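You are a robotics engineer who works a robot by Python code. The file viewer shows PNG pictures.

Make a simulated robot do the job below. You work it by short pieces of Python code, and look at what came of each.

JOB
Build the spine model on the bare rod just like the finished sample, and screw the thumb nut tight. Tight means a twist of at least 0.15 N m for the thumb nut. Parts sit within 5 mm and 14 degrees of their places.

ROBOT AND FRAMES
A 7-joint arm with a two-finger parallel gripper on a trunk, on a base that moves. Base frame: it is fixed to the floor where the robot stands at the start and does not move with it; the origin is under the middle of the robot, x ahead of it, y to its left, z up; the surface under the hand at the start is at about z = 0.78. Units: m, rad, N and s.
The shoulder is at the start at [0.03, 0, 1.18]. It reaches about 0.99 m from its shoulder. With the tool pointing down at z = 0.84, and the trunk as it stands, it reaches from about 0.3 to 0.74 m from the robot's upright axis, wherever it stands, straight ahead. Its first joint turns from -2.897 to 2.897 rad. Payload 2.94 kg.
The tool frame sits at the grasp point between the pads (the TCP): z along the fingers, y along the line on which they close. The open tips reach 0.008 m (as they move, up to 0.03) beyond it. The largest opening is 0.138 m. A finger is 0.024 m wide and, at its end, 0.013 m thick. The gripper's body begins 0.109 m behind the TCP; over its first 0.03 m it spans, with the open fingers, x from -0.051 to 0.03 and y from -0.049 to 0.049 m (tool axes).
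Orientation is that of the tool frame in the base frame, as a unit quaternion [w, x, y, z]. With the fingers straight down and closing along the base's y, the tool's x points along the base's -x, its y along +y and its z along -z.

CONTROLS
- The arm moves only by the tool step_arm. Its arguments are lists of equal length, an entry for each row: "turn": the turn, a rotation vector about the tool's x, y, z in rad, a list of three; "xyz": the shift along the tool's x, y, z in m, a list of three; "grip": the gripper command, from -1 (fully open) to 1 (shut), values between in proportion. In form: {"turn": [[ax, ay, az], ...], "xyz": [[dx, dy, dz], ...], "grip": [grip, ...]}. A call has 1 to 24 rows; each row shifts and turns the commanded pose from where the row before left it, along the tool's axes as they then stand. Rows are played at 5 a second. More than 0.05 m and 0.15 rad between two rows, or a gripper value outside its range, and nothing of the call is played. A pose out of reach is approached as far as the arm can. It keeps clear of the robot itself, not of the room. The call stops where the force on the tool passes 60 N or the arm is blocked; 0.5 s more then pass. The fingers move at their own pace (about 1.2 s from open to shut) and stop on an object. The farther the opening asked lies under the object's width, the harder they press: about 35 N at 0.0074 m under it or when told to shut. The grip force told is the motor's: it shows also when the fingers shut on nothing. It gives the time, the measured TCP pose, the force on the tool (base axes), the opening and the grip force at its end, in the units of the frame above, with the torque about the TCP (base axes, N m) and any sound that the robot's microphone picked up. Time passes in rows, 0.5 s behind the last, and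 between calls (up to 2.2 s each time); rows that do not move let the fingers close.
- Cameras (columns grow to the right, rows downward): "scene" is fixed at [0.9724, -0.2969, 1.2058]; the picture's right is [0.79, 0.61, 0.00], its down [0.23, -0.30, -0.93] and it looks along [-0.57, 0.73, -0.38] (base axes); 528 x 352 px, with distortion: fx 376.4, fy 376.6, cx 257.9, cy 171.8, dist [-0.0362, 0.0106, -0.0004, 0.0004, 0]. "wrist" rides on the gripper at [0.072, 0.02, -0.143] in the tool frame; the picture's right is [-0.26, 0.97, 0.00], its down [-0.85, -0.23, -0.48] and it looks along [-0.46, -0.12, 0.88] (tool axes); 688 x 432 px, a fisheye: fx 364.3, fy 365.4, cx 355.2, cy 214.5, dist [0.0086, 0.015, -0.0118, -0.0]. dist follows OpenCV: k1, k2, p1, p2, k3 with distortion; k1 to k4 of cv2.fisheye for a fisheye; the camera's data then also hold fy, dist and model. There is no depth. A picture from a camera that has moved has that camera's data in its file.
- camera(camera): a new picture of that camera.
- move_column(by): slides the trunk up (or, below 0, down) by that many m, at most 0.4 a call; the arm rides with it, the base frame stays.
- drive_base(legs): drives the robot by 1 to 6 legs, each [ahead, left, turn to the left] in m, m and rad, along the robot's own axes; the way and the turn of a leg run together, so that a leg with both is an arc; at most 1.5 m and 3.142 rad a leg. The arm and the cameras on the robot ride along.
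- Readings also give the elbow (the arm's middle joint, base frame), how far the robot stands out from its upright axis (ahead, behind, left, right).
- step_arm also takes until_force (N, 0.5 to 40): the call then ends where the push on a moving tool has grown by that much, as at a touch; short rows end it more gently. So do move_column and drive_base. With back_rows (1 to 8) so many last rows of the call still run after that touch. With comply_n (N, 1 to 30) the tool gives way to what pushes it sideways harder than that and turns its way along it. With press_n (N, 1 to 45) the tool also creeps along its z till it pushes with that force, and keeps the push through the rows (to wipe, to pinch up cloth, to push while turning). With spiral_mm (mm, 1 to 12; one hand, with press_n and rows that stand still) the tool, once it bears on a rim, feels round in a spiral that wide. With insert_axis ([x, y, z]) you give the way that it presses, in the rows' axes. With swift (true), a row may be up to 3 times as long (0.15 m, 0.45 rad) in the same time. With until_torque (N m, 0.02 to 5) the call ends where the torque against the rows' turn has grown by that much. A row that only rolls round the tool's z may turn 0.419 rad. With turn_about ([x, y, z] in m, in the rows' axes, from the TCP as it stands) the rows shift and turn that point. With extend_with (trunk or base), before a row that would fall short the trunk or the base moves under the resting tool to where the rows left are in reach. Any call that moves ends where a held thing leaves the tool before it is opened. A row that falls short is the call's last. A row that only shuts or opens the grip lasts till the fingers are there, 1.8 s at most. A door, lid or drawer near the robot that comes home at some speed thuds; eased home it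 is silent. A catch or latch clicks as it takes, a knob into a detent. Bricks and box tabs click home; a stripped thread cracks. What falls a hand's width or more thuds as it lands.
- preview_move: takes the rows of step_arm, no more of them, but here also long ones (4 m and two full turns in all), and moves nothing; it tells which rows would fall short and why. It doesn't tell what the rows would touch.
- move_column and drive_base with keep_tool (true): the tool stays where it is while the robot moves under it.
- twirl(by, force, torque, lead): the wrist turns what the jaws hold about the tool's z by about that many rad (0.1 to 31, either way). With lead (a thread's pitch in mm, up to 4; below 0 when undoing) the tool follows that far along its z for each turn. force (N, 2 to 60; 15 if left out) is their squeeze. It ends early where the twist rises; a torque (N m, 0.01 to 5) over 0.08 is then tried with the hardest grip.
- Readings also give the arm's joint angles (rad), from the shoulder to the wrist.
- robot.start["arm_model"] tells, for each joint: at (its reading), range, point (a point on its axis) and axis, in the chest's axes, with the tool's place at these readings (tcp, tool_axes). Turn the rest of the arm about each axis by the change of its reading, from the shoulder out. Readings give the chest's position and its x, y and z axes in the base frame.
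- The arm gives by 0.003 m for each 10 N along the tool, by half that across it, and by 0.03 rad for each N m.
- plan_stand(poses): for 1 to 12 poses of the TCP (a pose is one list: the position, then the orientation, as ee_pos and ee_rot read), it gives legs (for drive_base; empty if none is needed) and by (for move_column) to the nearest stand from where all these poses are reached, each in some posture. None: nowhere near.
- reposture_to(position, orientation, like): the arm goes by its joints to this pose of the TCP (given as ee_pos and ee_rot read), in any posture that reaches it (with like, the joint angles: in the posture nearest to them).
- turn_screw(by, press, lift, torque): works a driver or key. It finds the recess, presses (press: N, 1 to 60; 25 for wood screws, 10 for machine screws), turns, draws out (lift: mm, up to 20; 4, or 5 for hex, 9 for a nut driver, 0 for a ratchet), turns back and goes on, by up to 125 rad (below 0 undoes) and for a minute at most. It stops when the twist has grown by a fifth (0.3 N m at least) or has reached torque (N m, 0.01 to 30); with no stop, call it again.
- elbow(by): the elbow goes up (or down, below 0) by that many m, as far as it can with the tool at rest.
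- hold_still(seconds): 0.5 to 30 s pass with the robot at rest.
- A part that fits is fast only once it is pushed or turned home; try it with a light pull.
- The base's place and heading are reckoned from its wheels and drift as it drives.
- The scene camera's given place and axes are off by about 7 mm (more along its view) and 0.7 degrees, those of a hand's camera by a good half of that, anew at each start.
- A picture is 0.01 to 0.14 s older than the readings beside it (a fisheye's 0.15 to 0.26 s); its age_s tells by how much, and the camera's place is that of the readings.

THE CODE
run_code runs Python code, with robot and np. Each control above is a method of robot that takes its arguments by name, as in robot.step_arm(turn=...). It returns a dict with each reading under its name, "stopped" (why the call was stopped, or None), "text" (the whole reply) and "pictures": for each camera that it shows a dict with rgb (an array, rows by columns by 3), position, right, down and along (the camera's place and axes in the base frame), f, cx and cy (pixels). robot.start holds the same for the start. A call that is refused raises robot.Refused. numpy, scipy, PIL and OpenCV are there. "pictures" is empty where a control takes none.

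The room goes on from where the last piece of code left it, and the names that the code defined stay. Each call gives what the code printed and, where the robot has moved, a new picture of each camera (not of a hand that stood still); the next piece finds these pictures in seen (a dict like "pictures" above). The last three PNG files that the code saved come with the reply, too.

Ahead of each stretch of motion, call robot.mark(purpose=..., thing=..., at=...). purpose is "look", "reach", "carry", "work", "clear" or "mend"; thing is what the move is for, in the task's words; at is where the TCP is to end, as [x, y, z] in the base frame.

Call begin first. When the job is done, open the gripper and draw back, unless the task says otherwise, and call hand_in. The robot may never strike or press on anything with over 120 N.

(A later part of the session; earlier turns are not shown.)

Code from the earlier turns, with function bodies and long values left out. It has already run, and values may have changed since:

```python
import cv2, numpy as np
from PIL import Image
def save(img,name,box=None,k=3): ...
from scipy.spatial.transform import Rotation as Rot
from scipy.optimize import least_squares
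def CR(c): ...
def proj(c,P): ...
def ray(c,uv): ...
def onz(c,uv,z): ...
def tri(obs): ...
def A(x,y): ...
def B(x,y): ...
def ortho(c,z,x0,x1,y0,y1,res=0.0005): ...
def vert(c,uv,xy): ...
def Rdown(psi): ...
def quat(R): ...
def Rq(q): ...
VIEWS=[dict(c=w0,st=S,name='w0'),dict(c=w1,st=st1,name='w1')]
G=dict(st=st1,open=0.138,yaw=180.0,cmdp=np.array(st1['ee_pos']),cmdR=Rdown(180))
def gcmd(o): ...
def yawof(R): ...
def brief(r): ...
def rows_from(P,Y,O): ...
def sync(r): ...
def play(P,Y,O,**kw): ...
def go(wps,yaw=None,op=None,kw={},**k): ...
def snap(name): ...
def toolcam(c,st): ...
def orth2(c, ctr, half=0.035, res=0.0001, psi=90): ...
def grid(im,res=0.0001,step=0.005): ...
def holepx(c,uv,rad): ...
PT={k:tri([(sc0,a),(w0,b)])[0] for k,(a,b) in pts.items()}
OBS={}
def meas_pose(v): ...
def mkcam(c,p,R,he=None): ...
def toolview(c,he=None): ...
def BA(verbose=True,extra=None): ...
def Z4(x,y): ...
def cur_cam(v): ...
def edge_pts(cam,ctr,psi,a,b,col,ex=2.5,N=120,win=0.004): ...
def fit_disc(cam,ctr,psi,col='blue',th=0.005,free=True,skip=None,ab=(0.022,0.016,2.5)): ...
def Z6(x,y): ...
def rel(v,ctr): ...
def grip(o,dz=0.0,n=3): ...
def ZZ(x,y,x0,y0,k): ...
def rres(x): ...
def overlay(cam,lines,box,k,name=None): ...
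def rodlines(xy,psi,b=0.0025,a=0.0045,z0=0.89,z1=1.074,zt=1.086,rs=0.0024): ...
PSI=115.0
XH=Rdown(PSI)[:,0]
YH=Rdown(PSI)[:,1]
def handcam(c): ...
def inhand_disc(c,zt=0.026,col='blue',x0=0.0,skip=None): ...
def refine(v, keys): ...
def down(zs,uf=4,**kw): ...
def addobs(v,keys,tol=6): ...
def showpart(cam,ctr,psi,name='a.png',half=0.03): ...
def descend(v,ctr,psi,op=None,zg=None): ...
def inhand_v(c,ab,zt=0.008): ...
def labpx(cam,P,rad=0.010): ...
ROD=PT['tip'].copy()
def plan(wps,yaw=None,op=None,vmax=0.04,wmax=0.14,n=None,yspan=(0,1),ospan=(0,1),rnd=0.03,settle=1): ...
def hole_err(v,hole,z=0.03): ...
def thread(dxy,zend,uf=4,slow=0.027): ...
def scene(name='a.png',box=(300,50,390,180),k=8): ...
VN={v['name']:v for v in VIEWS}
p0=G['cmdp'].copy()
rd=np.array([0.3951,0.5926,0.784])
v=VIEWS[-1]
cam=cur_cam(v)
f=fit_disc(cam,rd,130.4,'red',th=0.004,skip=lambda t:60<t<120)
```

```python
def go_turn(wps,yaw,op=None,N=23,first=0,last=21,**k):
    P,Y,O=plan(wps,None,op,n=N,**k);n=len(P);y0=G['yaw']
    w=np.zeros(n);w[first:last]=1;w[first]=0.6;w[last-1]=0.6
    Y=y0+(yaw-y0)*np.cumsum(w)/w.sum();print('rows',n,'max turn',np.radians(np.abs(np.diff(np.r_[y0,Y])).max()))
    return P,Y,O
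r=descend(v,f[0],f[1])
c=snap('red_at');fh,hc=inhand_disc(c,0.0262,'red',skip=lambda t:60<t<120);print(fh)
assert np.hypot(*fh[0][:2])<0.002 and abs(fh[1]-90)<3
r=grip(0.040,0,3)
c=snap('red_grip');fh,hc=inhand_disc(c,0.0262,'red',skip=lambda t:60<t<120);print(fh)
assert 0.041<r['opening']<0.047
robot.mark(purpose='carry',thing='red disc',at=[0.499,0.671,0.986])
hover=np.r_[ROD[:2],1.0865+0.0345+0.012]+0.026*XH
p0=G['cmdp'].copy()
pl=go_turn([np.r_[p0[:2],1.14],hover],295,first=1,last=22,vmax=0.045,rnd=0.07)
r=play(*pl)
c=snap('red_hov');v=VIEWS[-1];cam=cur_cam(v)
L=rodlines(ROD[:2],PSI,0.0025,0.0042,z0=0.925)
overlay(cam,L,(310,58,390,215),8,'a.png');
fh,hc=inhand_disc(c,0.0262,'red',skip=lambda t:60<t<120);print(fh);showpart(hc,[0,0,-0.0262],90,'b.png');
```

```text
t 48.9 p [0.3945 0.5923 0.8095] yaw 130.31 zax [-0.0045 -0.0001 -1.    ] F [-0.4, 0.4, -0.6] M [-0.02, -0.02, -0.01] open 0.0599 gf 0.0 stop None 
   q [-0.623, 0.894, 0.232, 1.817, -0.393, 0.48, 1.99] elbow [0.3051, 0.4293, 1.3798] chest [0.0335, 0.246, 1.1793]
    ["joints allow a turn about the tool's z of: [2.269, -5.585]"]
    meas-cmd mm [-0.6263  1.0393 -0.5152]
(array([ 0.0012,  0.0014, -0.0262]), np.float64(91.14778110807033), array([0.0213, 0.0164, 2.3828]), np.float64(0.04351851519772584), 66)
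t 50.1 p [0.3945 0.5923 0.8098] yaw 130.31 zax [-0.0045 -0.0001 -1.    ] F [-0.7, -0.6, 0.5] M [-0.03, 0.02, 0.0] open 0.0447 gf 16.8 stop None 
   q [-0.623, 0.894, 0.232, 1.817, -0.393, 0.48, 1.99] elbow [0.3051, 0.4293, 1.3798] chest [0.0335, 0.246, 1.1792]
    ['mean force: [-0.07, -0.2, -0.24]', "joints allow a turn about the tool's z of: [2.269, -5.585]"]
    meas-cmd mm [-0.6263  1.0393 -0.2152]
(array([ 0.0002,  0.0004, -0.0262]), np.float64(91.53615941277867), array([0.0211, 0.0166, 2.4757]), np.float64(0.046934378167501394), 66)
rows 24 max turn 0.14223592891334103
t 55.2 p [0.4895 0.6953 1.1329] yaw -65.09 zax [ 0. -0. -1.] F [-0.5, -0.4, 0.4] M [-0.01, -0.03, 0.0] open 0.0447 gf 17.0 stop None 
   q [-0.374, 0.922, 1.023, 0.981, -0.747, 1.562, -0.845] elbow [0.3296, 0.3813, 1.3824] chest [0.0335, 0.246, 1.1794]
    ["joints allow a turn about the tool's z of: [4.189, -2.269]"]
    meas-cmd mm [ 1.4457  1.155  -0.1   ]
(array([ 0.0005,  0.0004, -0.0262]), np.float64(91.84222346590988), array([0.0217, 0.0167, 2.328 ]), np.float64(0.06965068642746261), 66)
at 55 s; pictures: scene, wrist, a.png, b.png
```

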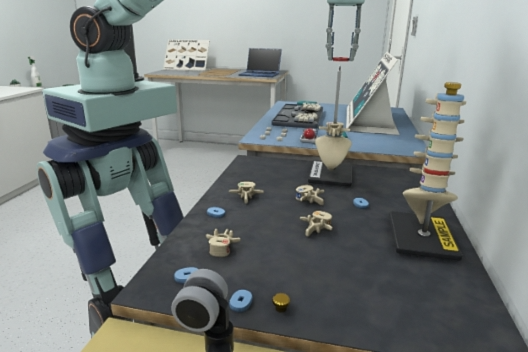

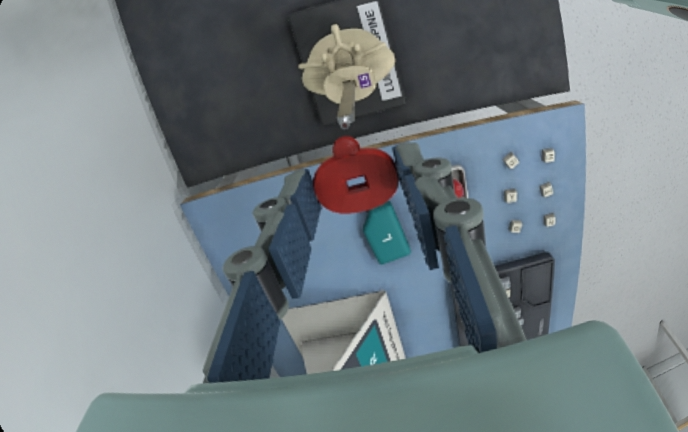

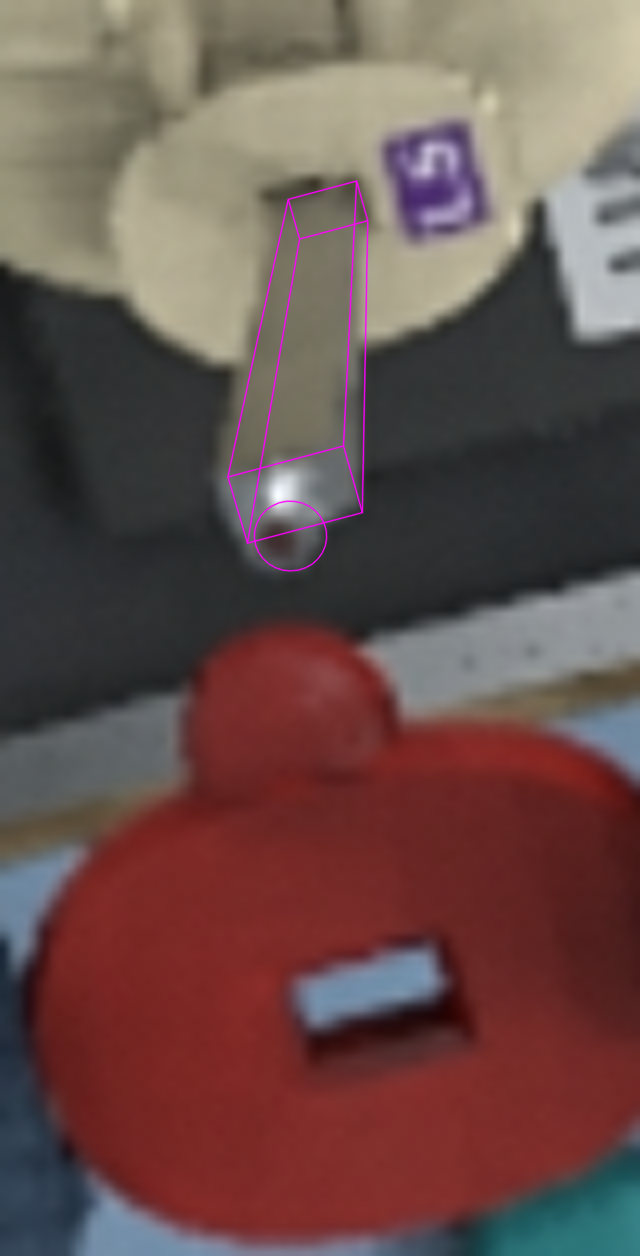

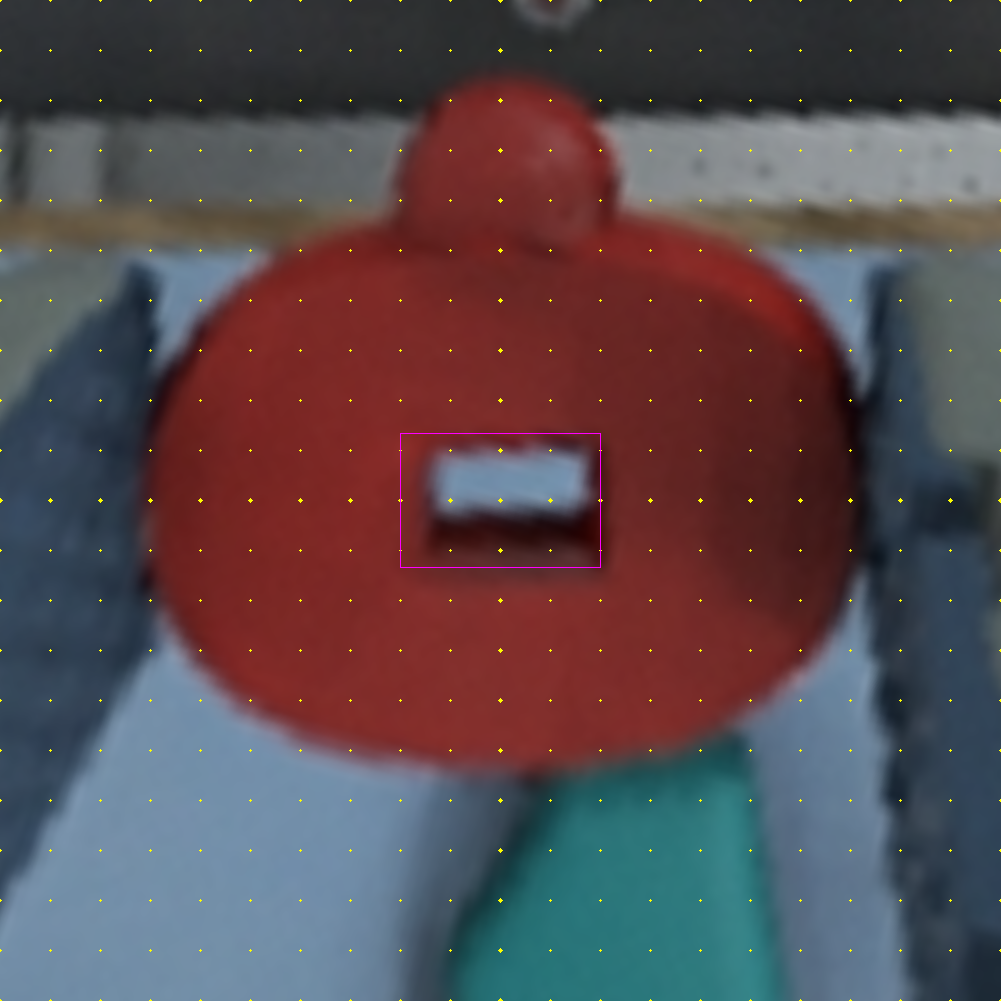

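```python
v=VIEWS[-1];p,R=meas_pose(v);cam=cur_cam(v)
tipw=onz(cam,ZZ(281,538,310,58,8),1.0865)[0];print('tip seen',tipw,(tipw-ROD)*1000)
D295=(tipw-ROD)[:2]   # apparent rod offset with the hand turned round
hole=np.array([-0.0003,0.0003])
e=(tipw-(p+R@np.r_[hole,0.03]))[:2];tgt=np.r_[G['cmdp'][:2]+e,1.0865+0.0345+0.003];print(tgt)
r=go([np.r_[tgt[:2],G['cmdp'][2]-0.003],tgt],yaw=294.7,vmax=0.014,rnd=0.01)
c=snap('red_over');v=VIEWS[-1];p,R=meas_pose(v);cam=cur_cam(v)
e=(tipw-(p+R@np.r_[hole,0.03]))[:2];print('err tool xy mm',e@R[:2,0]*1000,e@R[:2,1]*1000,yawof(R))
overlay(cam,rodlines(tipw[:2],PSI,0.0025,0.0042,z0=0.925),(310,20,420,215),6,'a.png');
```

```text
tip seen [0.4996 0.6707 1.0865] [ 0.5682  0.1332 -0.0417]
[0.4982 0.6701 1.124 ]
t 56.4 p [0.4985 0.6707 1.1248] yaw -65.41 zax [ 0. -0. -1.] F [0.4, -0.3, -1.3] M [0.01, 0.01, 0.03] open 0.0447 gf 17.2 stop None 
   q [-0.291, 0.908, 1.052, 1.068, -0.756, 1.524, -0.84] elbow [0.3354, 0.3588, 1.3854] chest [0.0335, 0.2461, 1.1792]
    ["joints allow a turn about the tool's z of: [4.189, -2.269]"]
    meas-cmd mm [0.3048 0.6304 0.8   ]
err tool xy mm 0.6882313829174627 -0.4358651865686136 -65.46230373098784
at 56 s; pictures: scene, wrist, a.png
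```

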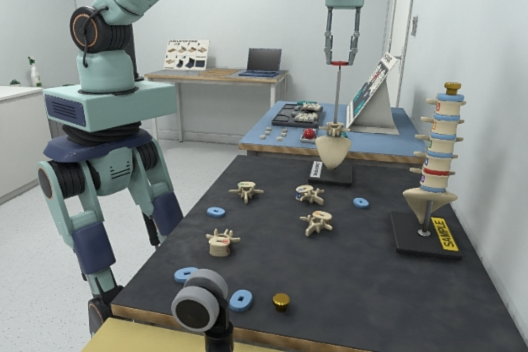

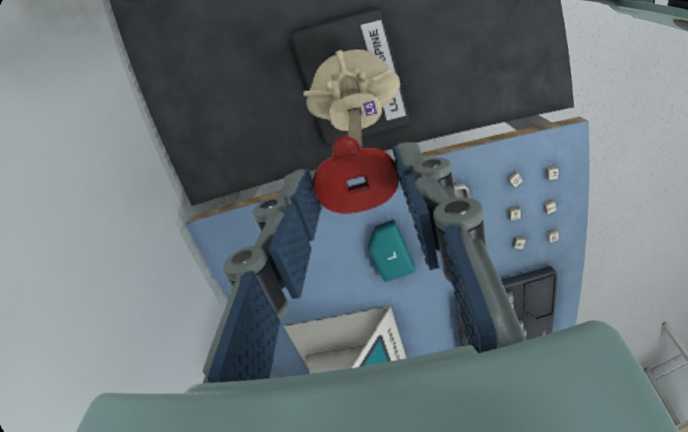

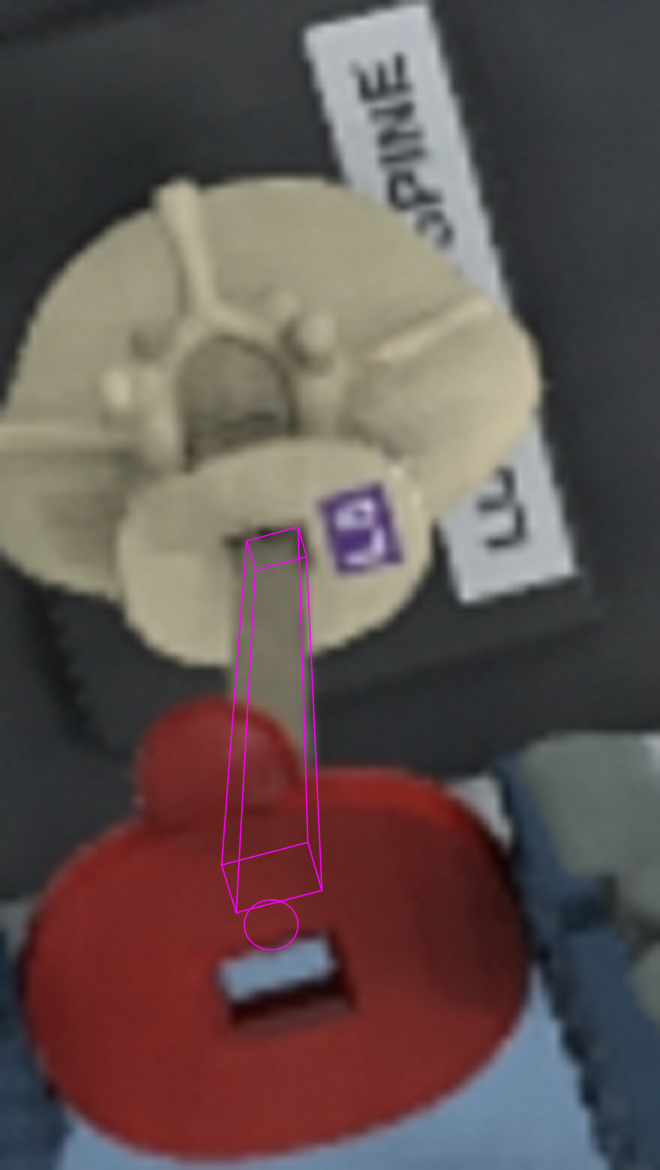

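```python
r=thread(e,0.985)
if not r['stopped']:
    snap('red_down')
    robot.mark(purpose='clear',thing='red disc',at=[0.499,0.671,0.985])
    r=grip(0.060,0,2);snap('red_rel')
scene();
```

```text
t 63.1 p [0.4992 0.6705 0.9857] yaw -65.41 zax [-0.0006  0.0028 -1.    ] F [-0.4, -0.6, 0.1] M [0.0, -0.02, 0.0] open 0.0447 gf 16.6 stop None 
   q [-0.267, 1.038, 0.967, 1.262, -0.841, 1.251, -0.761] elbow [0.3621, 0.3548, 1.3459] chest [0.0319, 0.2465, 1.1783]
    ["joints allow a turn about the tool's z of: [4.712, -2.269]"]
    meas-cmd mm [0.3225 0.8754 0.7   ]
t 64.0 p [0.4992 0.6705 0.9857] yaw -65.41 zax [-0.0006  0.0028 -1.    ] F [0.0, 0.1, -0.1] M [0.01, -0.01, 0.03] open 0.0601 gf 0.1 stop None 
   q [-0.267, 1.038, 0.967, 1.262, -0.841, 1.251, -0.761] elbow [0.3621, 0.3548, 1.3459] chest [0.0319, 0.2465, 1.1783]
    ['mean force: [0.1, 0.06, -0.14]', "joints allow a turn about the tool's z of: [4.712, -2.269]"]
    meas-cmd mm [0.3225 0.8754 0.7   ]
at 64 s; pictures: scene, wrist, a.png
```

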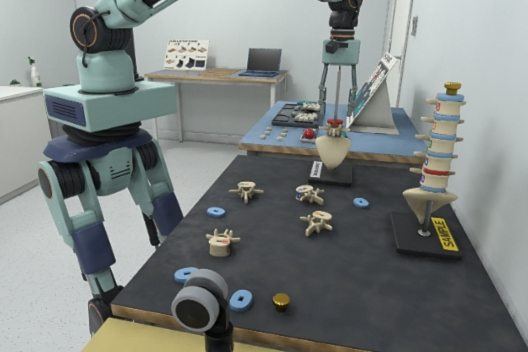

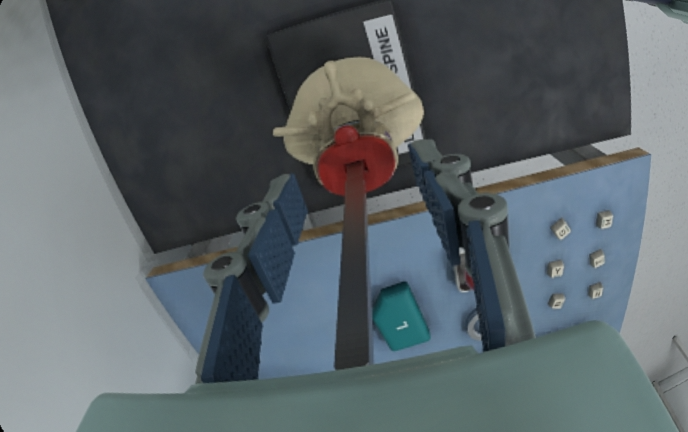

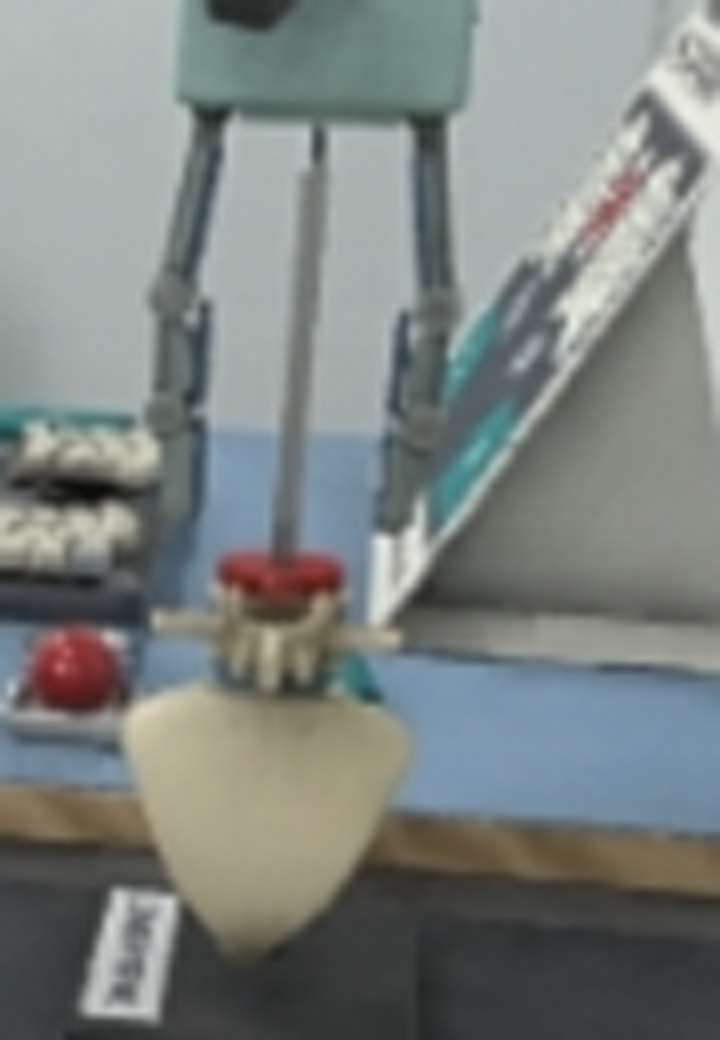

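```python
VN={v['name']:v for v in VIEWS};ZV=0.8012
AB=dict(L4=(0.0235,0.0167,2.4),L3=(0.0225,0.0163,2.4),L2=(0.0215,0.016,2.4),L1=(0.0205,0.0155,2.4))
Image.fromarray(np.vstack([np.hstack([grid(orth2(VN[n]['cam'],[PT[k][0],PT[k][1],ZV],half=0.055,res=0.00025,psi=ps),res=0.00025,step=0.01) for n in ns]) for k,ps,ns in (('L4',163,('w0','w1','rod4')),('L3',120,('w0','w1','dA_hi')),('L2',83,('w0','rod2','rod4')))])).save('b.png')
p0=G['cmdp'].copy();q=PT['L4']
robot.mark(purpose='reach',thing='vertebra L4',at=[0.526,0.477,0.81])
r=go([p0-0.045*XH+[0,0,0.035],p0-0.12*XH+[0,0,0.03],np.r_[q[:2],0.93],np.r_[q[:2],0.855]],yaw=343,op=0.066,yspan=(0.2,0.85),ospan=(0,0.3),vmax=0.035,rnd=0.04)
c=snap('L4_hi');v=VIEWS[-1];cam=cur_cam(v);p,R=meas_pose(v)
def fit_v(cam,ctr,psi_tool,k,flip=True):
    return fit_disc(cam,ctr,psi_tool,'bone',th=0.0,skip=(lambda t:35<t<145) if flip else (lambda t:215<t<325),ab=AB[k])
f=fit_v(cam,[q[0],q[1],ZV],343,'L4');print(f,rel(v,f[0]));showpart(cam,f[0],f[1]);
```

```text
t 66.8 p [0.5261 0.4778 0.8571] yaw -17.25 zax [-0.0043 -0.0014 -1.    ] F [0.3, 0.0, 0.1] M [-0.01, -0.01, -0.02] open 0.066 gf 0.1 stop None 
   q [0.206, 1.154, 0.988, 1.696, -1.15, 0.99, -1.607] elbow [0.3986, 0.2074, 1.3086] chest [0.0329, 0.2449, 1.1796]
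    ["joints allow a turn about the tool's z of: [6.109, -1.396]"]
    meas-cmd mm [0.4641 0.9903 2.1   ]
(array([0.5262, 0.4767, 0.8012]), np.float64(346.2933328680889), array([0.0238, 0.0168, 2.4001]), np.float64(0.12060967550394748), 83) [-0.0002  0.0011  0.0551]
at 67 s; pictures: scene, wrist, b.png, a.png
```

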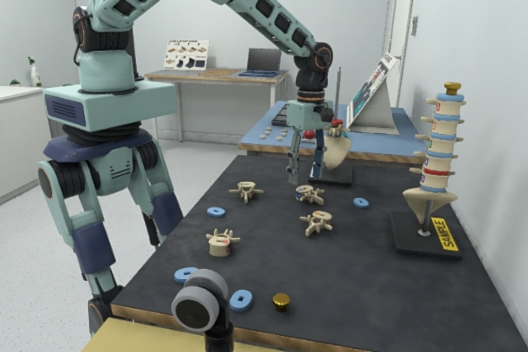

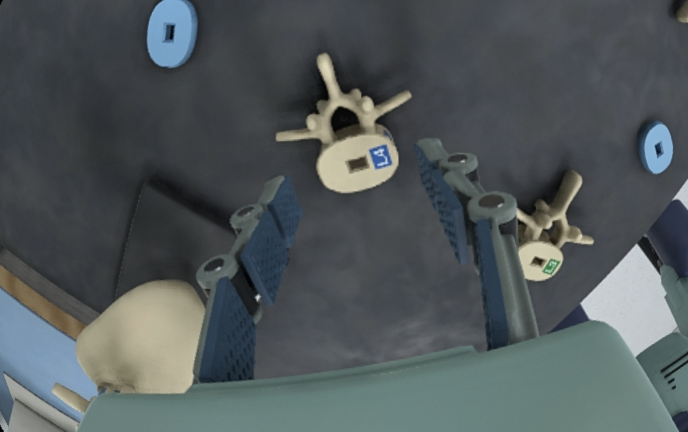

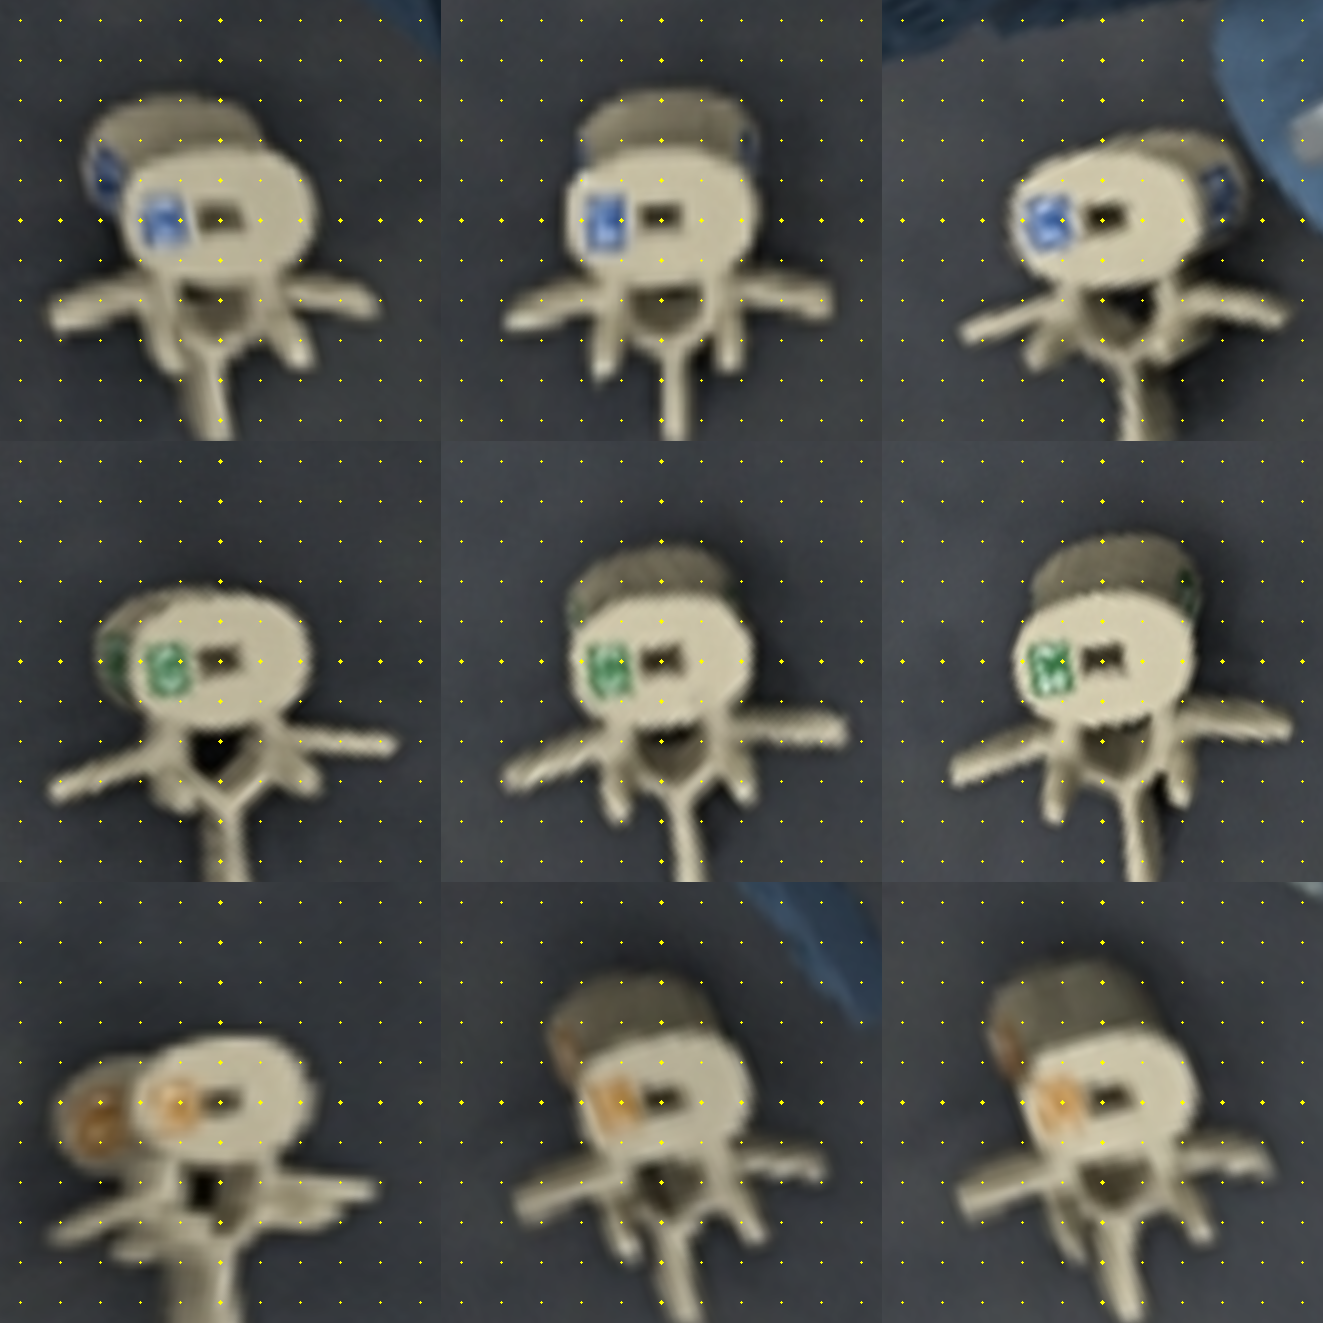

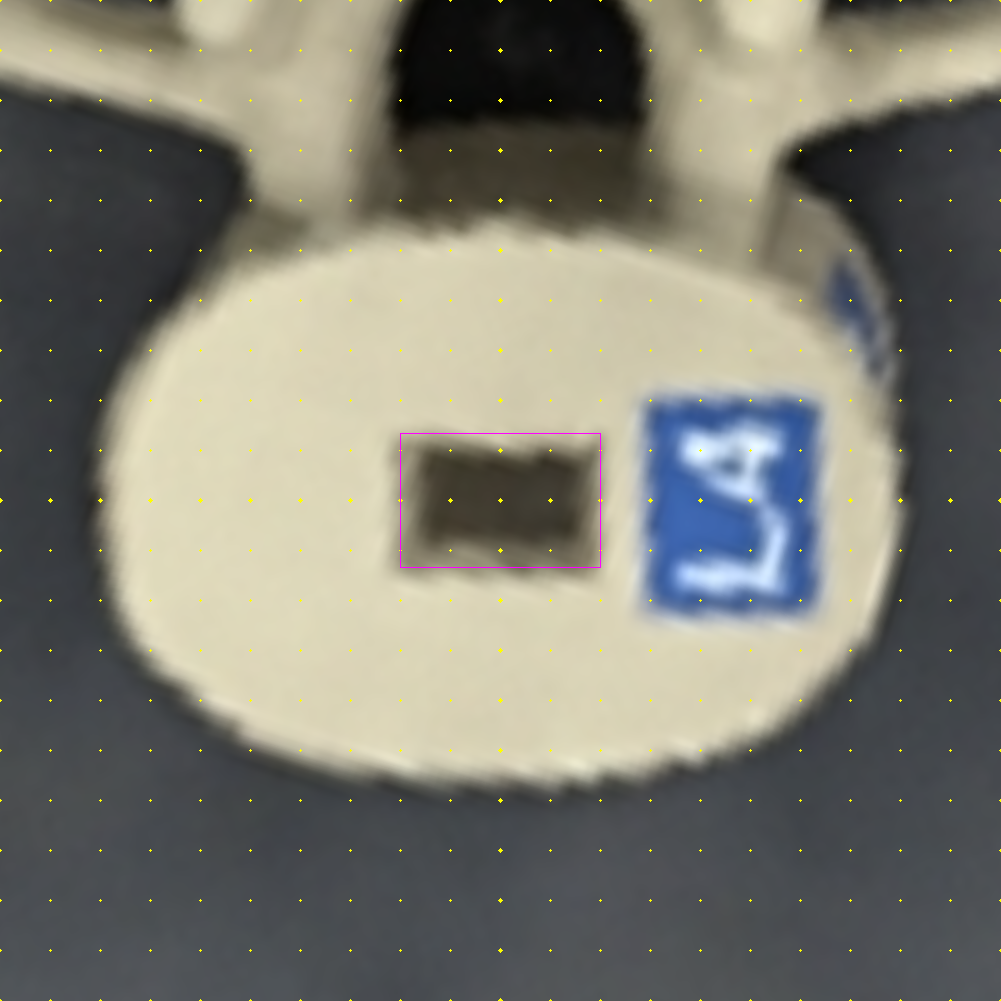

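```python
v=VIEWS[-1];addobs(v,['L4','dB','dC','L3'])
OBS[('red_hov','tip')]=ZZ(281,538,310,58,8)
for k_ in ('red','L1'): OBS[('L5_hov3',k_)]=holepx(VN['L5_hov3']['c'],proj(VN['L5_hov3']['cam'],PT[k_])[0],4.5 if k_=='red' else 3)
OBS[('L5_hov3','tip')]=ZZ(330,887,318,58,14)
Z=BA();ROD=PT['tip'].copy()
f=fit_v(v['cam'],f[0],346,'L4');print(f,rel(v,f[0]))
r=descend(v,f[0],f[1]-0.4)
ZTV=0.0092
def inhand_v(c,k,flip=True,zt=ZTV):
    hc=handcam(c);return fit_v(hc,[0,0,-zt],90,k,flip),hc
c=snap('L4_at');fh,hc=inhand_v(c,'L4');print(fh)
if np.hypot(*fh[0][:2])<0.002 and abs(fh[1]-90)<3:
    r=grip(0.0435,0,3)
    c=snap('L4_grip');fh,hc=inhand_v(c,'L4');print(fh)
showpart(hc,[0,0,-ZTV],90);
```

```text
L4 [357.5 163.6] [-0.  0.]
dB [170.7  33.5] [-1.1 -1.1]
dC [657.2 149.1] [1.  0.1]
L3 [536.8 261.9] [ 1.1 -0.6]
w0 dpose [-1.2  0.5  0.3  0.3 -0.3  0.9] rms 0.21 {}
w1 dpose [-0.1  0.4 -0.1  0.4  0.   0.4] rms 0.14 {}
dA_hi dpose [ 0.4 -0.8  0.5 -0.4 -0.3  0.3] rms 0.09 {}
dA_lo2 dpose [-0.   0.3  0.   0.1 -0.  -0.1] rms 0.05 {}
rod1 dpose [ 0.1 -0.2  0.1  0.3  0.1 -0. ] rms 0.07 {}
rod2 dpose [-0.2  0.4 -0.4  0.1  0.1 -1.2] rms 0.18 {}
L5_hi dpose [ 0.2 -0.2  0.5  0.3  0.7  0.2] rms 0.12 {}
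L5_hov3 dpose [ 0.1  0.   0.1 -0.1 -0.1  0. ] rms 0.05 {}
red_hov dpose [-0.3 -0.1 -0.  -0.   0.  -0. ] rms 0.03 {}
L4_hi dpose [-0.1  0.2 -0.8  0.1 -0.  -0. ] rms 0.10 {}
tool o72 [ 0.  -0.2]
tool o72 [-1.2 -0.9]
tool o72 [0.1 1.4]
tool o60 [ 0.  -0.2]
tool o60 [-0.2 -1.1]
tool o60 [0.1 1. ]
HE [-2.07 -0.17  0.02 -4.13  2.89  2.32] sd [0.38 0.31 3.   1.19 1.11 1.62] {'o60': np.float64(0.030893176851906554), 'o72': np.float64(0.030133745680931148)}
L1 [0.5275 0.1603 0.8002]
L2 [0.6284 0.3784 0.8007]
L3 [0.3939 0.4037 0.8002]
L4 [0.5257 0.4768 0.8006]
L5 [0.6664 0.2112 0.8012]
dA [0.3345 0.5344 0.7832]
dB [0.6569 0.5288 0.7834]
dC [0.4126 0.2691 0.7833]
dD [0.5362 0.0676 0.7834]
dE [0.6525 0.077  0.7835]
nut [0.7117 0.1045 0.7911]
red [0.3955 0.5924 0.7835]
tip [0.4992 0.6706 1.0867]
(array([0.5262, 0.4767, 0.8012]), np.float64(346.2712393137052), array([0.0237, 0.0168, 2.4003]), np.float64(0.11912125838575663), 83) [0.     0.0012 0.0543]
t 68.2 p [0.5256 0.4759 0.8094] yaw -14.25 zax [-0.0042 -0.0015 -1.    ] F [-0.2, -0.4, 0.4] M [0.01, 0.0, 0.03] open 0.0655 gf 0.1 stop None 
   q [0.173, 1.225, 0.922, 1.672, -1.211, 0.929, -1.634] elbow [0.4094, 0.2129, 1.2823] chest [0.0329, 0.245, 1.1796]
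    ["joints allow a turn about the tool's z of: [6.283, -1.396]"]
    meas-cmd mm [ 0.5454  0.3155 -0.552 ]
(array([ 0.0001,  0.0005, -0.0092]), np.float64(91.04540563371613), array([0.0235, 0.0166, 2.3962]), np.float64(0.1047972885413187), 83)
t 69.3 p [0.5256 0.4759 0.8094] yaw -14.25 zax [-0.0045 -0.0035 -1.    ] F [0.4, -0.2, 0.4] M [0.0, 0.01, -0.01] open 0.0477 gf 13.2 stop None 
   q [0.173, 1.225, 0.922, 1.672, -1.211, 0.93, -1.634] elbow [0.4094, 0.2129, 1.2823] chest [0.0329, 0.245, 1.1796]
    ['mean force: [0.15, 0.05, -0.02]', "joints allow a turn about the tool's z of: [6.283, -1.396]"]
    meas-cmd mm [ 0.5454  0.3155 -0.552 ]
(array([ 0.    , -0.0008, -0.0092]), np.float64(89.51896569843302), array([0.0231, 0.016 , 2.442 ]), np.float64(0.10774076861439726), 83)
at 69 s; pictures: scene, wrist, a.png
```

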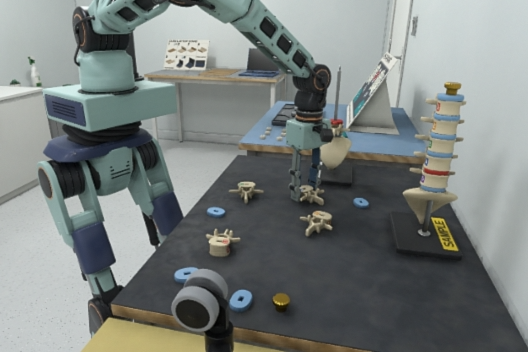

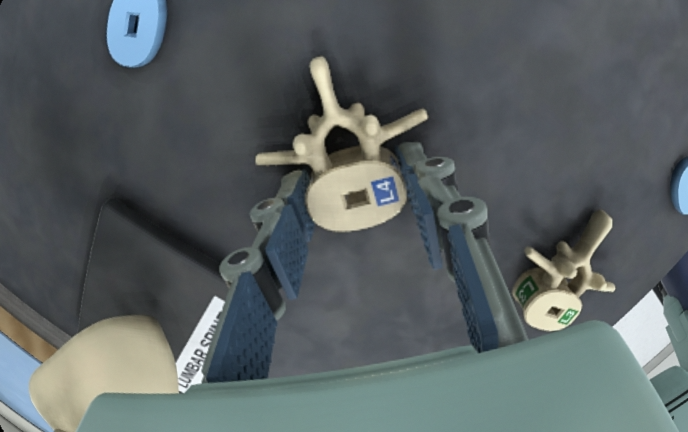

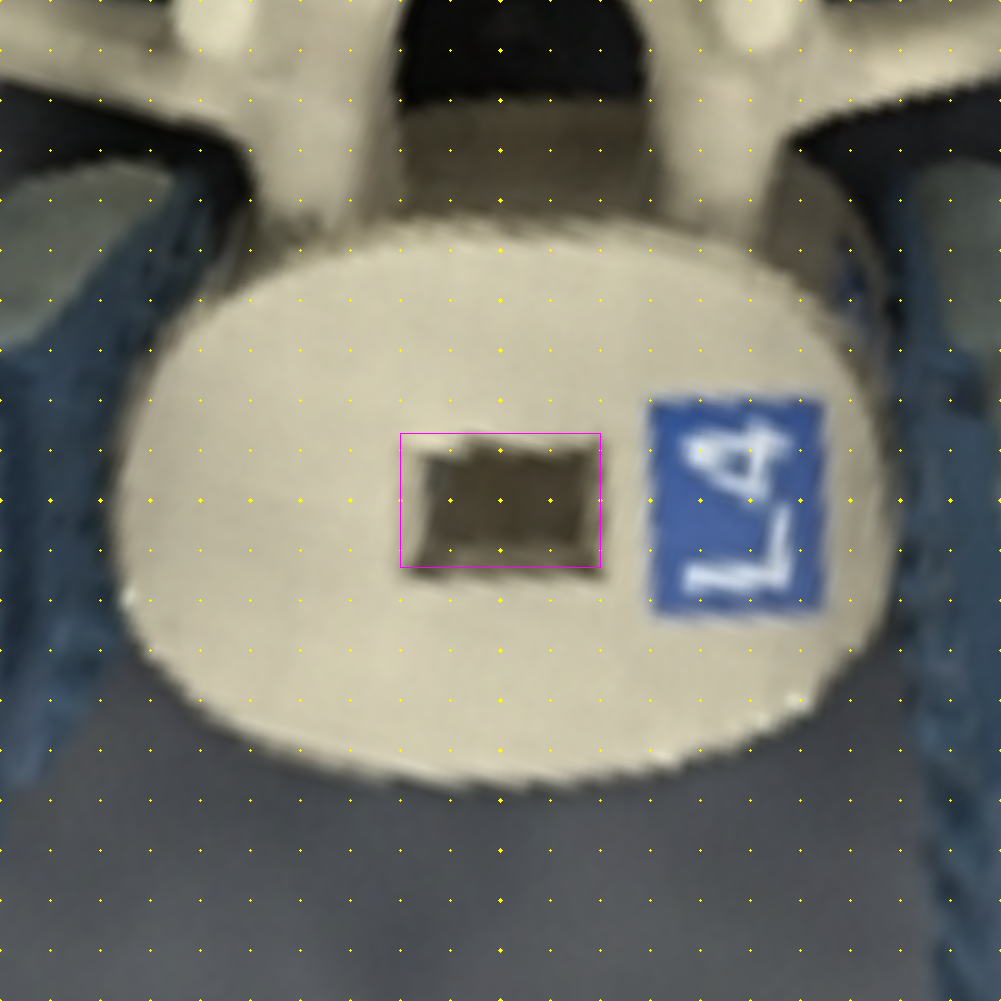

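```python
R295=Rdown(295);CMD295=np.array([0.49888,0.66962])+(R295@np.array([-0.0003,0.0003,0]))[:2]   # command for a slot at the tool's axis
ZOVER=1.0865+0.0345+0.004
def carry295(hole,name,yaw=295.0):
    over=np.r_[CMD295-(R295@np.r_[hole,0])[:2],ZOVER];p0=G['cmdp'].copy()
    d=(p0-over)[:2];d/=np.linalg.norm(d);dist=np.linalg.norm((p0-over)[:2])
    a=over+np.r_[d*min(0.12,dist-0.03),0.012]
    r=go([p0+[0,0,0.07],a,over+[0,0,0.012],over],yaw=yaw,yspan=(0.08,0.8),vmax=0.042,rnd=0.06)
    return snap(name)
hole=np.array([-0.0002,0.0002])
robot.mark(purpose='carry',thing='vertebra L4',at=[0.499,0.671,0.985])
c=carry295(hole,'L4_over')
fh,hc=inhand_v(c,'L4');print(fh);showpart(hc,[0,0,-ZTV],90);
VN={v['name']:v for v in VIEWS}
for a,b in (((481.5,27),(511,160.5)),((518,6),(511,196))):
    print(tri([(VN['w1']['cam'],a),(VN['red_hov']['cam'],b)]))
print(tri([(VN['w1']['cam'],(598,128.5)),(VN['red_hov']['cam'],(387,238))]))
```

```text
t 72.5 p [0.5006 0.6715 1.1264] yaw -65.09 zax [-0.0044  0.0005 -1.    ] F [0.4, 0.0, -0.8] M [0.01, -0.02, 0.02] open 0.0477 gf 13.3 stop None 
   q [-0.3, 0.904, 1.031, 1.054, -0.738, 1.525, -0.86] elbow [0.3364, 0.3605, 1.3873] chest [0.0329, 0.245, 1.1791]
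    ["joints allow a turn about the tool's z of: [4.189, -2.269]"]
    meas-cmd mm [1.8529 1.8316 1.4   ]
(array([ 0.0001, -0.0002, -0.0092]), np.float64(92.51902127899622), array([0.0227, 0.0167, 2.6509]), np.float64(0.10512295694990695), 57)
(array([0.2603, 0.7432, 0.8191]), [array([-0.5,  0.1]), array([-0. ,  0.4])])
(array([0.2414, 0.795 , 0.8202]), [array([-0.4,  0.1]), array([-0. ,  0.3])])
(array([0.4113, 0.8864, 0.8355]), [array([-0.7,  0.1]), array([-0. ,  0.7])])
at 73 s; pictures: scene, wrist, a.png
```

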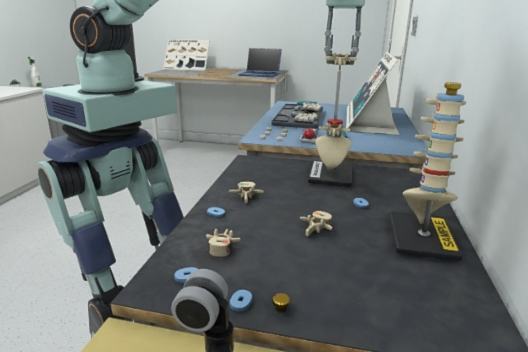

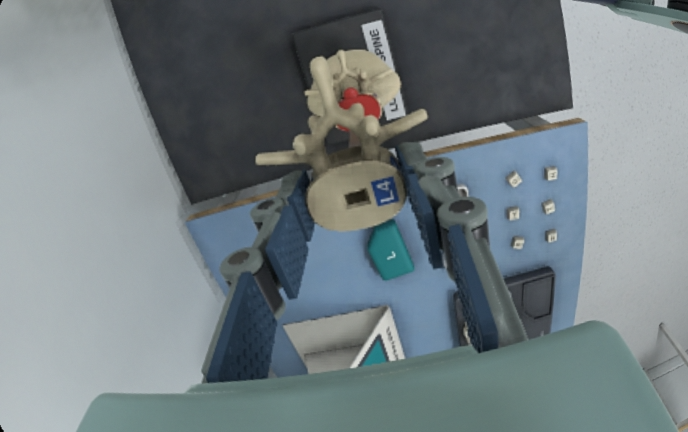

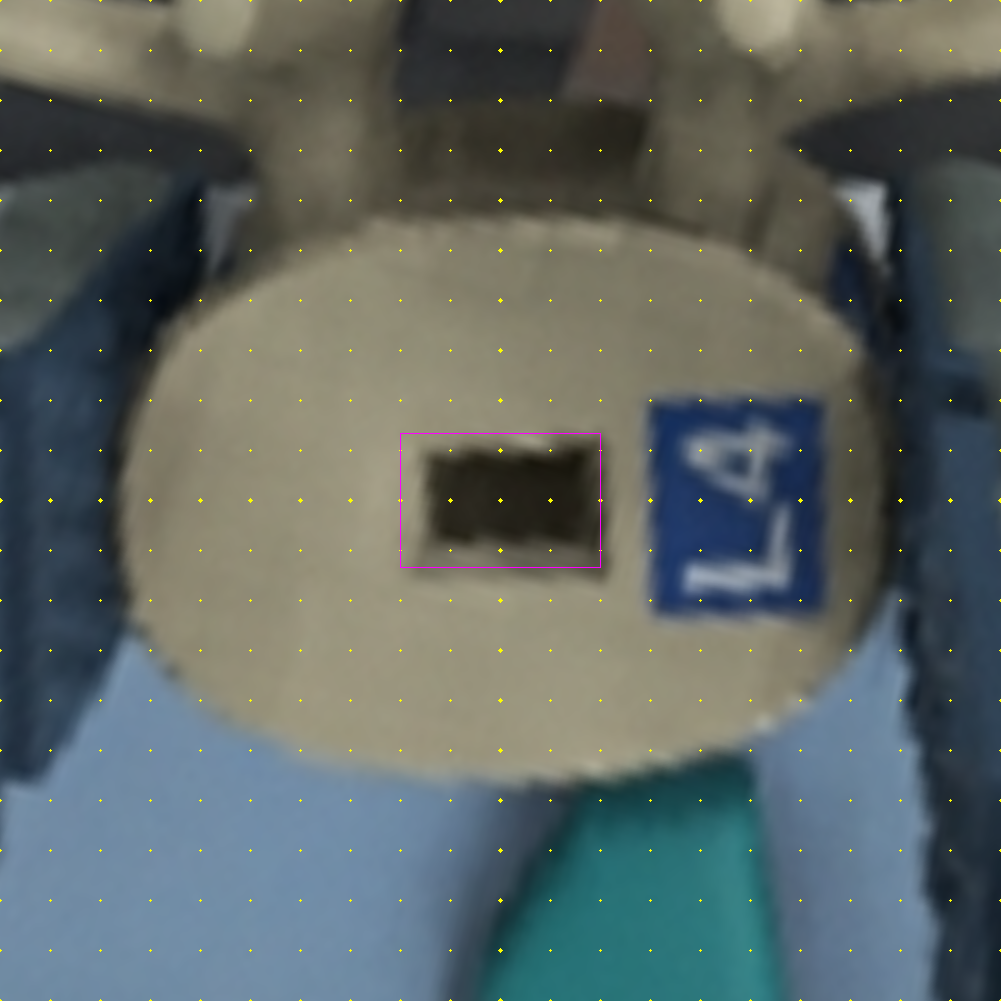

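```python
def patch(cam,P,half,res):
    g=orth2(cam,P,half=half,res=res,psi=90).astype(np.float32).mean(2);return cv2.GaussianBlur(g,(0,0),1.5)
def match(refcam,cam,P,half=0.012,res=0.0004,srch=0.005):
    a=patch(refcam,P,half,res);b=patch(cam,P,half+srch,res);m=cv2.matchTemplate(b,a,cv2.TM_CCOEFF_NORMED)
    j,i=np.unravel_index(m.argmax(),m.shape)
    if min(i,j)<1 or max(i,j)>m.shape[0]-2: return None,0
    dx=0.5*(m[j,i-1]-m[j,i+1])/(m[j,i-1]-2*m[j,i]+m[j,i+1]);dy=0.5*(m[j-1,i]-m[j+1,i])/(m[j-1,i]-2*m[j,i]+m[j+1,i])
    n=(m.shape[0]-1)/2;Q=P+np.array([(i+dx-n)*res,-(j+dy-n)*res,0]);return proj(cam,Q)[0],m.max()
def refine2(v,ref,FE):
    p,R=meas_pose(v);cam=mkcam(v['c'],p,R);ob=[]
    for P in FE:
        q,s_=match(ref,cam,P)
        if q is not None and s_>0.9: ob.append((P,q))
    def res(x):
        cam=mkcam(v['c'],p+x[:3],Rot.from_rotvec(x[3:]).as_matrix()@R)
        return np.r_[x[:3]/0.0006,x[3:]/0.0013,((proj(cam,[P for P,_ in ob])-[q for _,q in ob])/0.15).ravel()]
    s=least_squares(res,np.zeros(6),x_scale=0.001,loss='soft_l1');v['pose']=(p+s.x[:3],Rot.from_rotvec(s.x[3:]).as_matrix()@R);v['cam']=mkcam(v['c'],*v['pose'])
    print(v['name'],'n',len(ob),'d',(s.x*1000).round(1),'rms %.2f'%(np.sqrt(np.mean(s.fun[6:]**2))*0.15));return v['cam']
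ref295=VN['red_hov']['cam']
FE295=[onz(ref295,uv,z)[0] for uv,z in [((511,160.5),.82),((511,196),.82),((548,155),.82),((547,190),.82),((516,227),.82),((550,220),.82),((387,238),.8355),((385,261),.82),((360,8),.789),((371,16),.789),((381,98),.789),((399,93),.789),((583,104),.808),((549,256),.822),((183,204),.808)]]
def report(v,hole):
    p,R=v['pose'];e=(ROD-(p+R@np.r_[hole,0.03]))[:2];print('   err tool mm %.2f %.2f'%(e@R[:2,0]*1000,e@R[:2,1]*1000),'pose-cmd',(p-v['cmdp'])*1000,'yaw %.2f'%yawof(R));return e
refine2(VN['red_over'],ref295,FE295);report(VN['red_over'],np.array([-0.0003,0.0003]))
v=VIEWS[-1];refine2(v,ref295,FE295);e=report(v,hole)
```

```text
red_over n 14 d [-0.9 -0.2 -1.4 -0.7 -1.3 -2.3] rms 0.13
   err tool mm 0.74 -0.87 pose-cmd [ 0.2793  0.6967 -1.1041] yaw -65.59
L4_over n 13 d [-1.1 -0.3 -1.5 -0.7 -2.  -2.1] rms 0.11
   err tool mm 0.39 0.69 pose-cmd [ 1.2427  1.4997 -0.2866] yaw -65.18
at 73 s; pictures: none, as the robot has not moved
```

```python
r=thread(e+0.0002*R295[:2,1],0.984)
if not r['stopped']:
    snap('L4_down')
    robot.mark(purpose='clear',thing='vertebra L4',at=[0.499,0.671,0.985])
    r=grip(0.060,0,2);snap('L4_rel')
scene();
for k,ps,n in (('dB',222,'L4_hi'),('dC',276,'L4_hi'),('dC',276,'L5_hi'),('dD',142,'L5_hi'),('dE',195,'L5_hi')):
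    print(k,fit_disc(VN[n]['cam'],[PT[k][0],PT[k][1],0.7845],ps,th=0.0,free=False,ab=(0.0213,0.0155,2.4)))
```

```text
t 75.3 p [0.499  0.6715 1.0961] yaw -65.09 zax [-0.0023  0.0038 -1.    ] F [-2.2, 3.2, -0.7] M [0.09, 0.06, 0.0] open 0.0477 gf 12.8 stop stopped in row 11: the force on the tool changed by as much as was asked; the commanded pose now lies on the row's line, as far along as the tool got 
   q [-0.276, 0.929, 1.037, 1.122, -0.761, 1.463, -0.834] elbow [0.3429, 0.3539, 1.3799] chest [0.0342, 0.2463, 1.179]
    ["joints allow a turn about the tool's z of: [4.189, -2.269]", "stopped in row 11: the force on the tool changed by as much as was asked; the commanded pose now lies on the row's line, as far along as the tool got"]
    meas-cmd mm [0. 0. 0.]
dB (array([0.6573, 0.5293, 0.7845]), np.float64(225.19733235893602), array([], dtype=float64), np.float64(0.09004769819293562), 78)
dC (array([0.4132, 0.2694, 0.7845]), np.float64(274.6726332852346), array([], dtype=float64), np.float64(0.10510109489057531), 120)
dC (array([0.4136, 0.2692, 0.7845]), np.float64(274.80189908644775), array([], dtype=float64), np.float64(0.19640366228265688), 118)
dD (array([0.5367, 0.0681, 0.7845]), np.float64(144.26938752030304), array([], dtype=float64), np.float64(0.168229545080956), 120)
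dE (array([0.6525, 0.0773, 0.7845]), np.float64(198.70430827641894), array([], dtype=float64), np.float64(0.17271572020618975), 120)
at 75 s; pictures: scene, wrist, a.png
```

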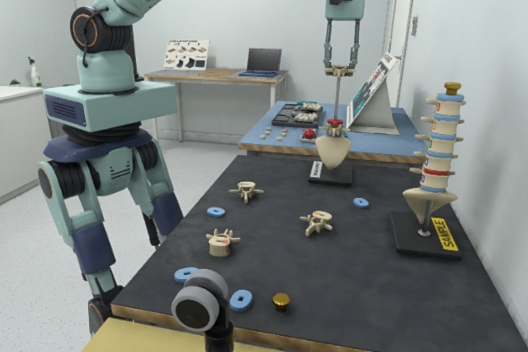

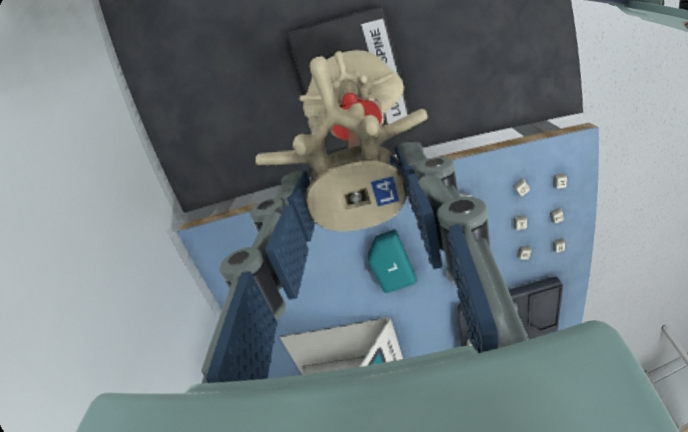

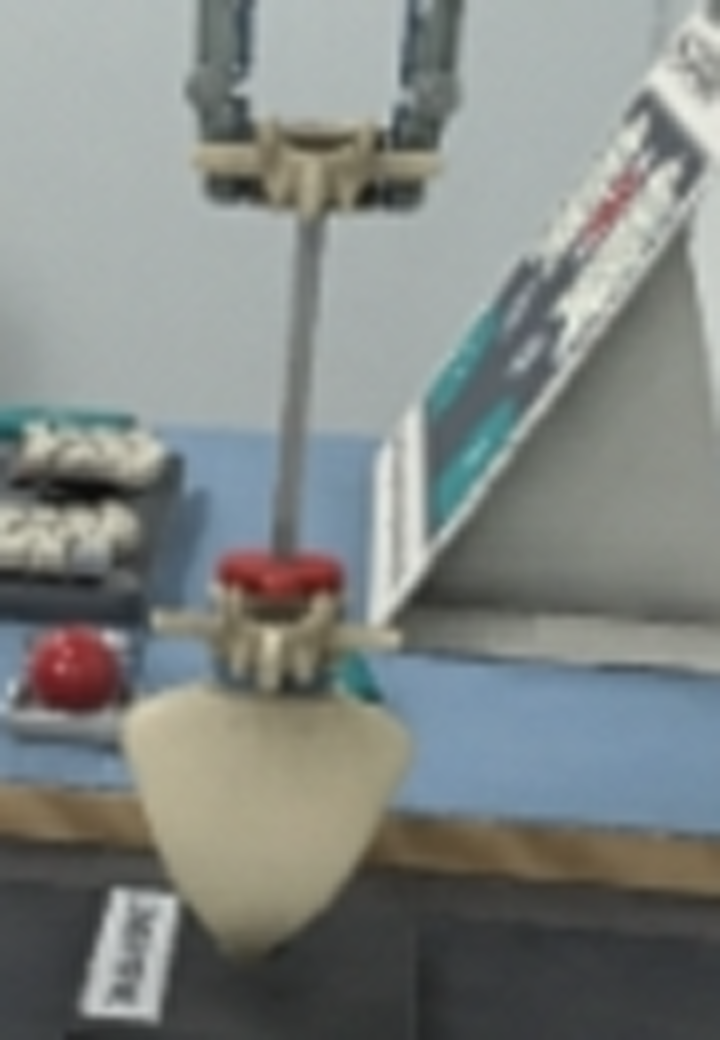

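```python
def resync(xy,yaw):
    G['cmdp']=np.r_[xy,G['st']['ee_pos'][2]-0.0003];G['yaw']=yaw;G['cmdR']=Rdown(yaw)
xy=VIEWS[-1]['cmdp'][:2]+e+0.0002*R295[:2,1];print(xy)
resync(xy,295.0)
r=thread(0.0009*XH[:2],0.984,slow=0.006)
print(G['cmdp'])
scene();
```

```text
[0.4981 0.6689]
t 80.5 p [0.4984 0.6696 0.9853] yaw -65.09 zax [-0.0023  0.0038 -1.    ] F [2.2, 1.0, 1.3] M [0.02, -0.05, 0.01] open 0.0477 gf 13.3 stop None 
   q [-0.267, 1.038, 0.967, 1.264, -0.841, 1.251, -0.768] elbow [0.3664, 0.3576, 1.3462] chest [0.0345, 0.246, 1.1788]
    ["joints allow a turn about the tool's z of: [4.712, -2.269]"]
    meas-cmd mm [ 0.6742 -0.1589  1.3   ]
[0.4977 0.6698 0.984 ]
at 81 s; pictures: scene, wrist, a.png
```

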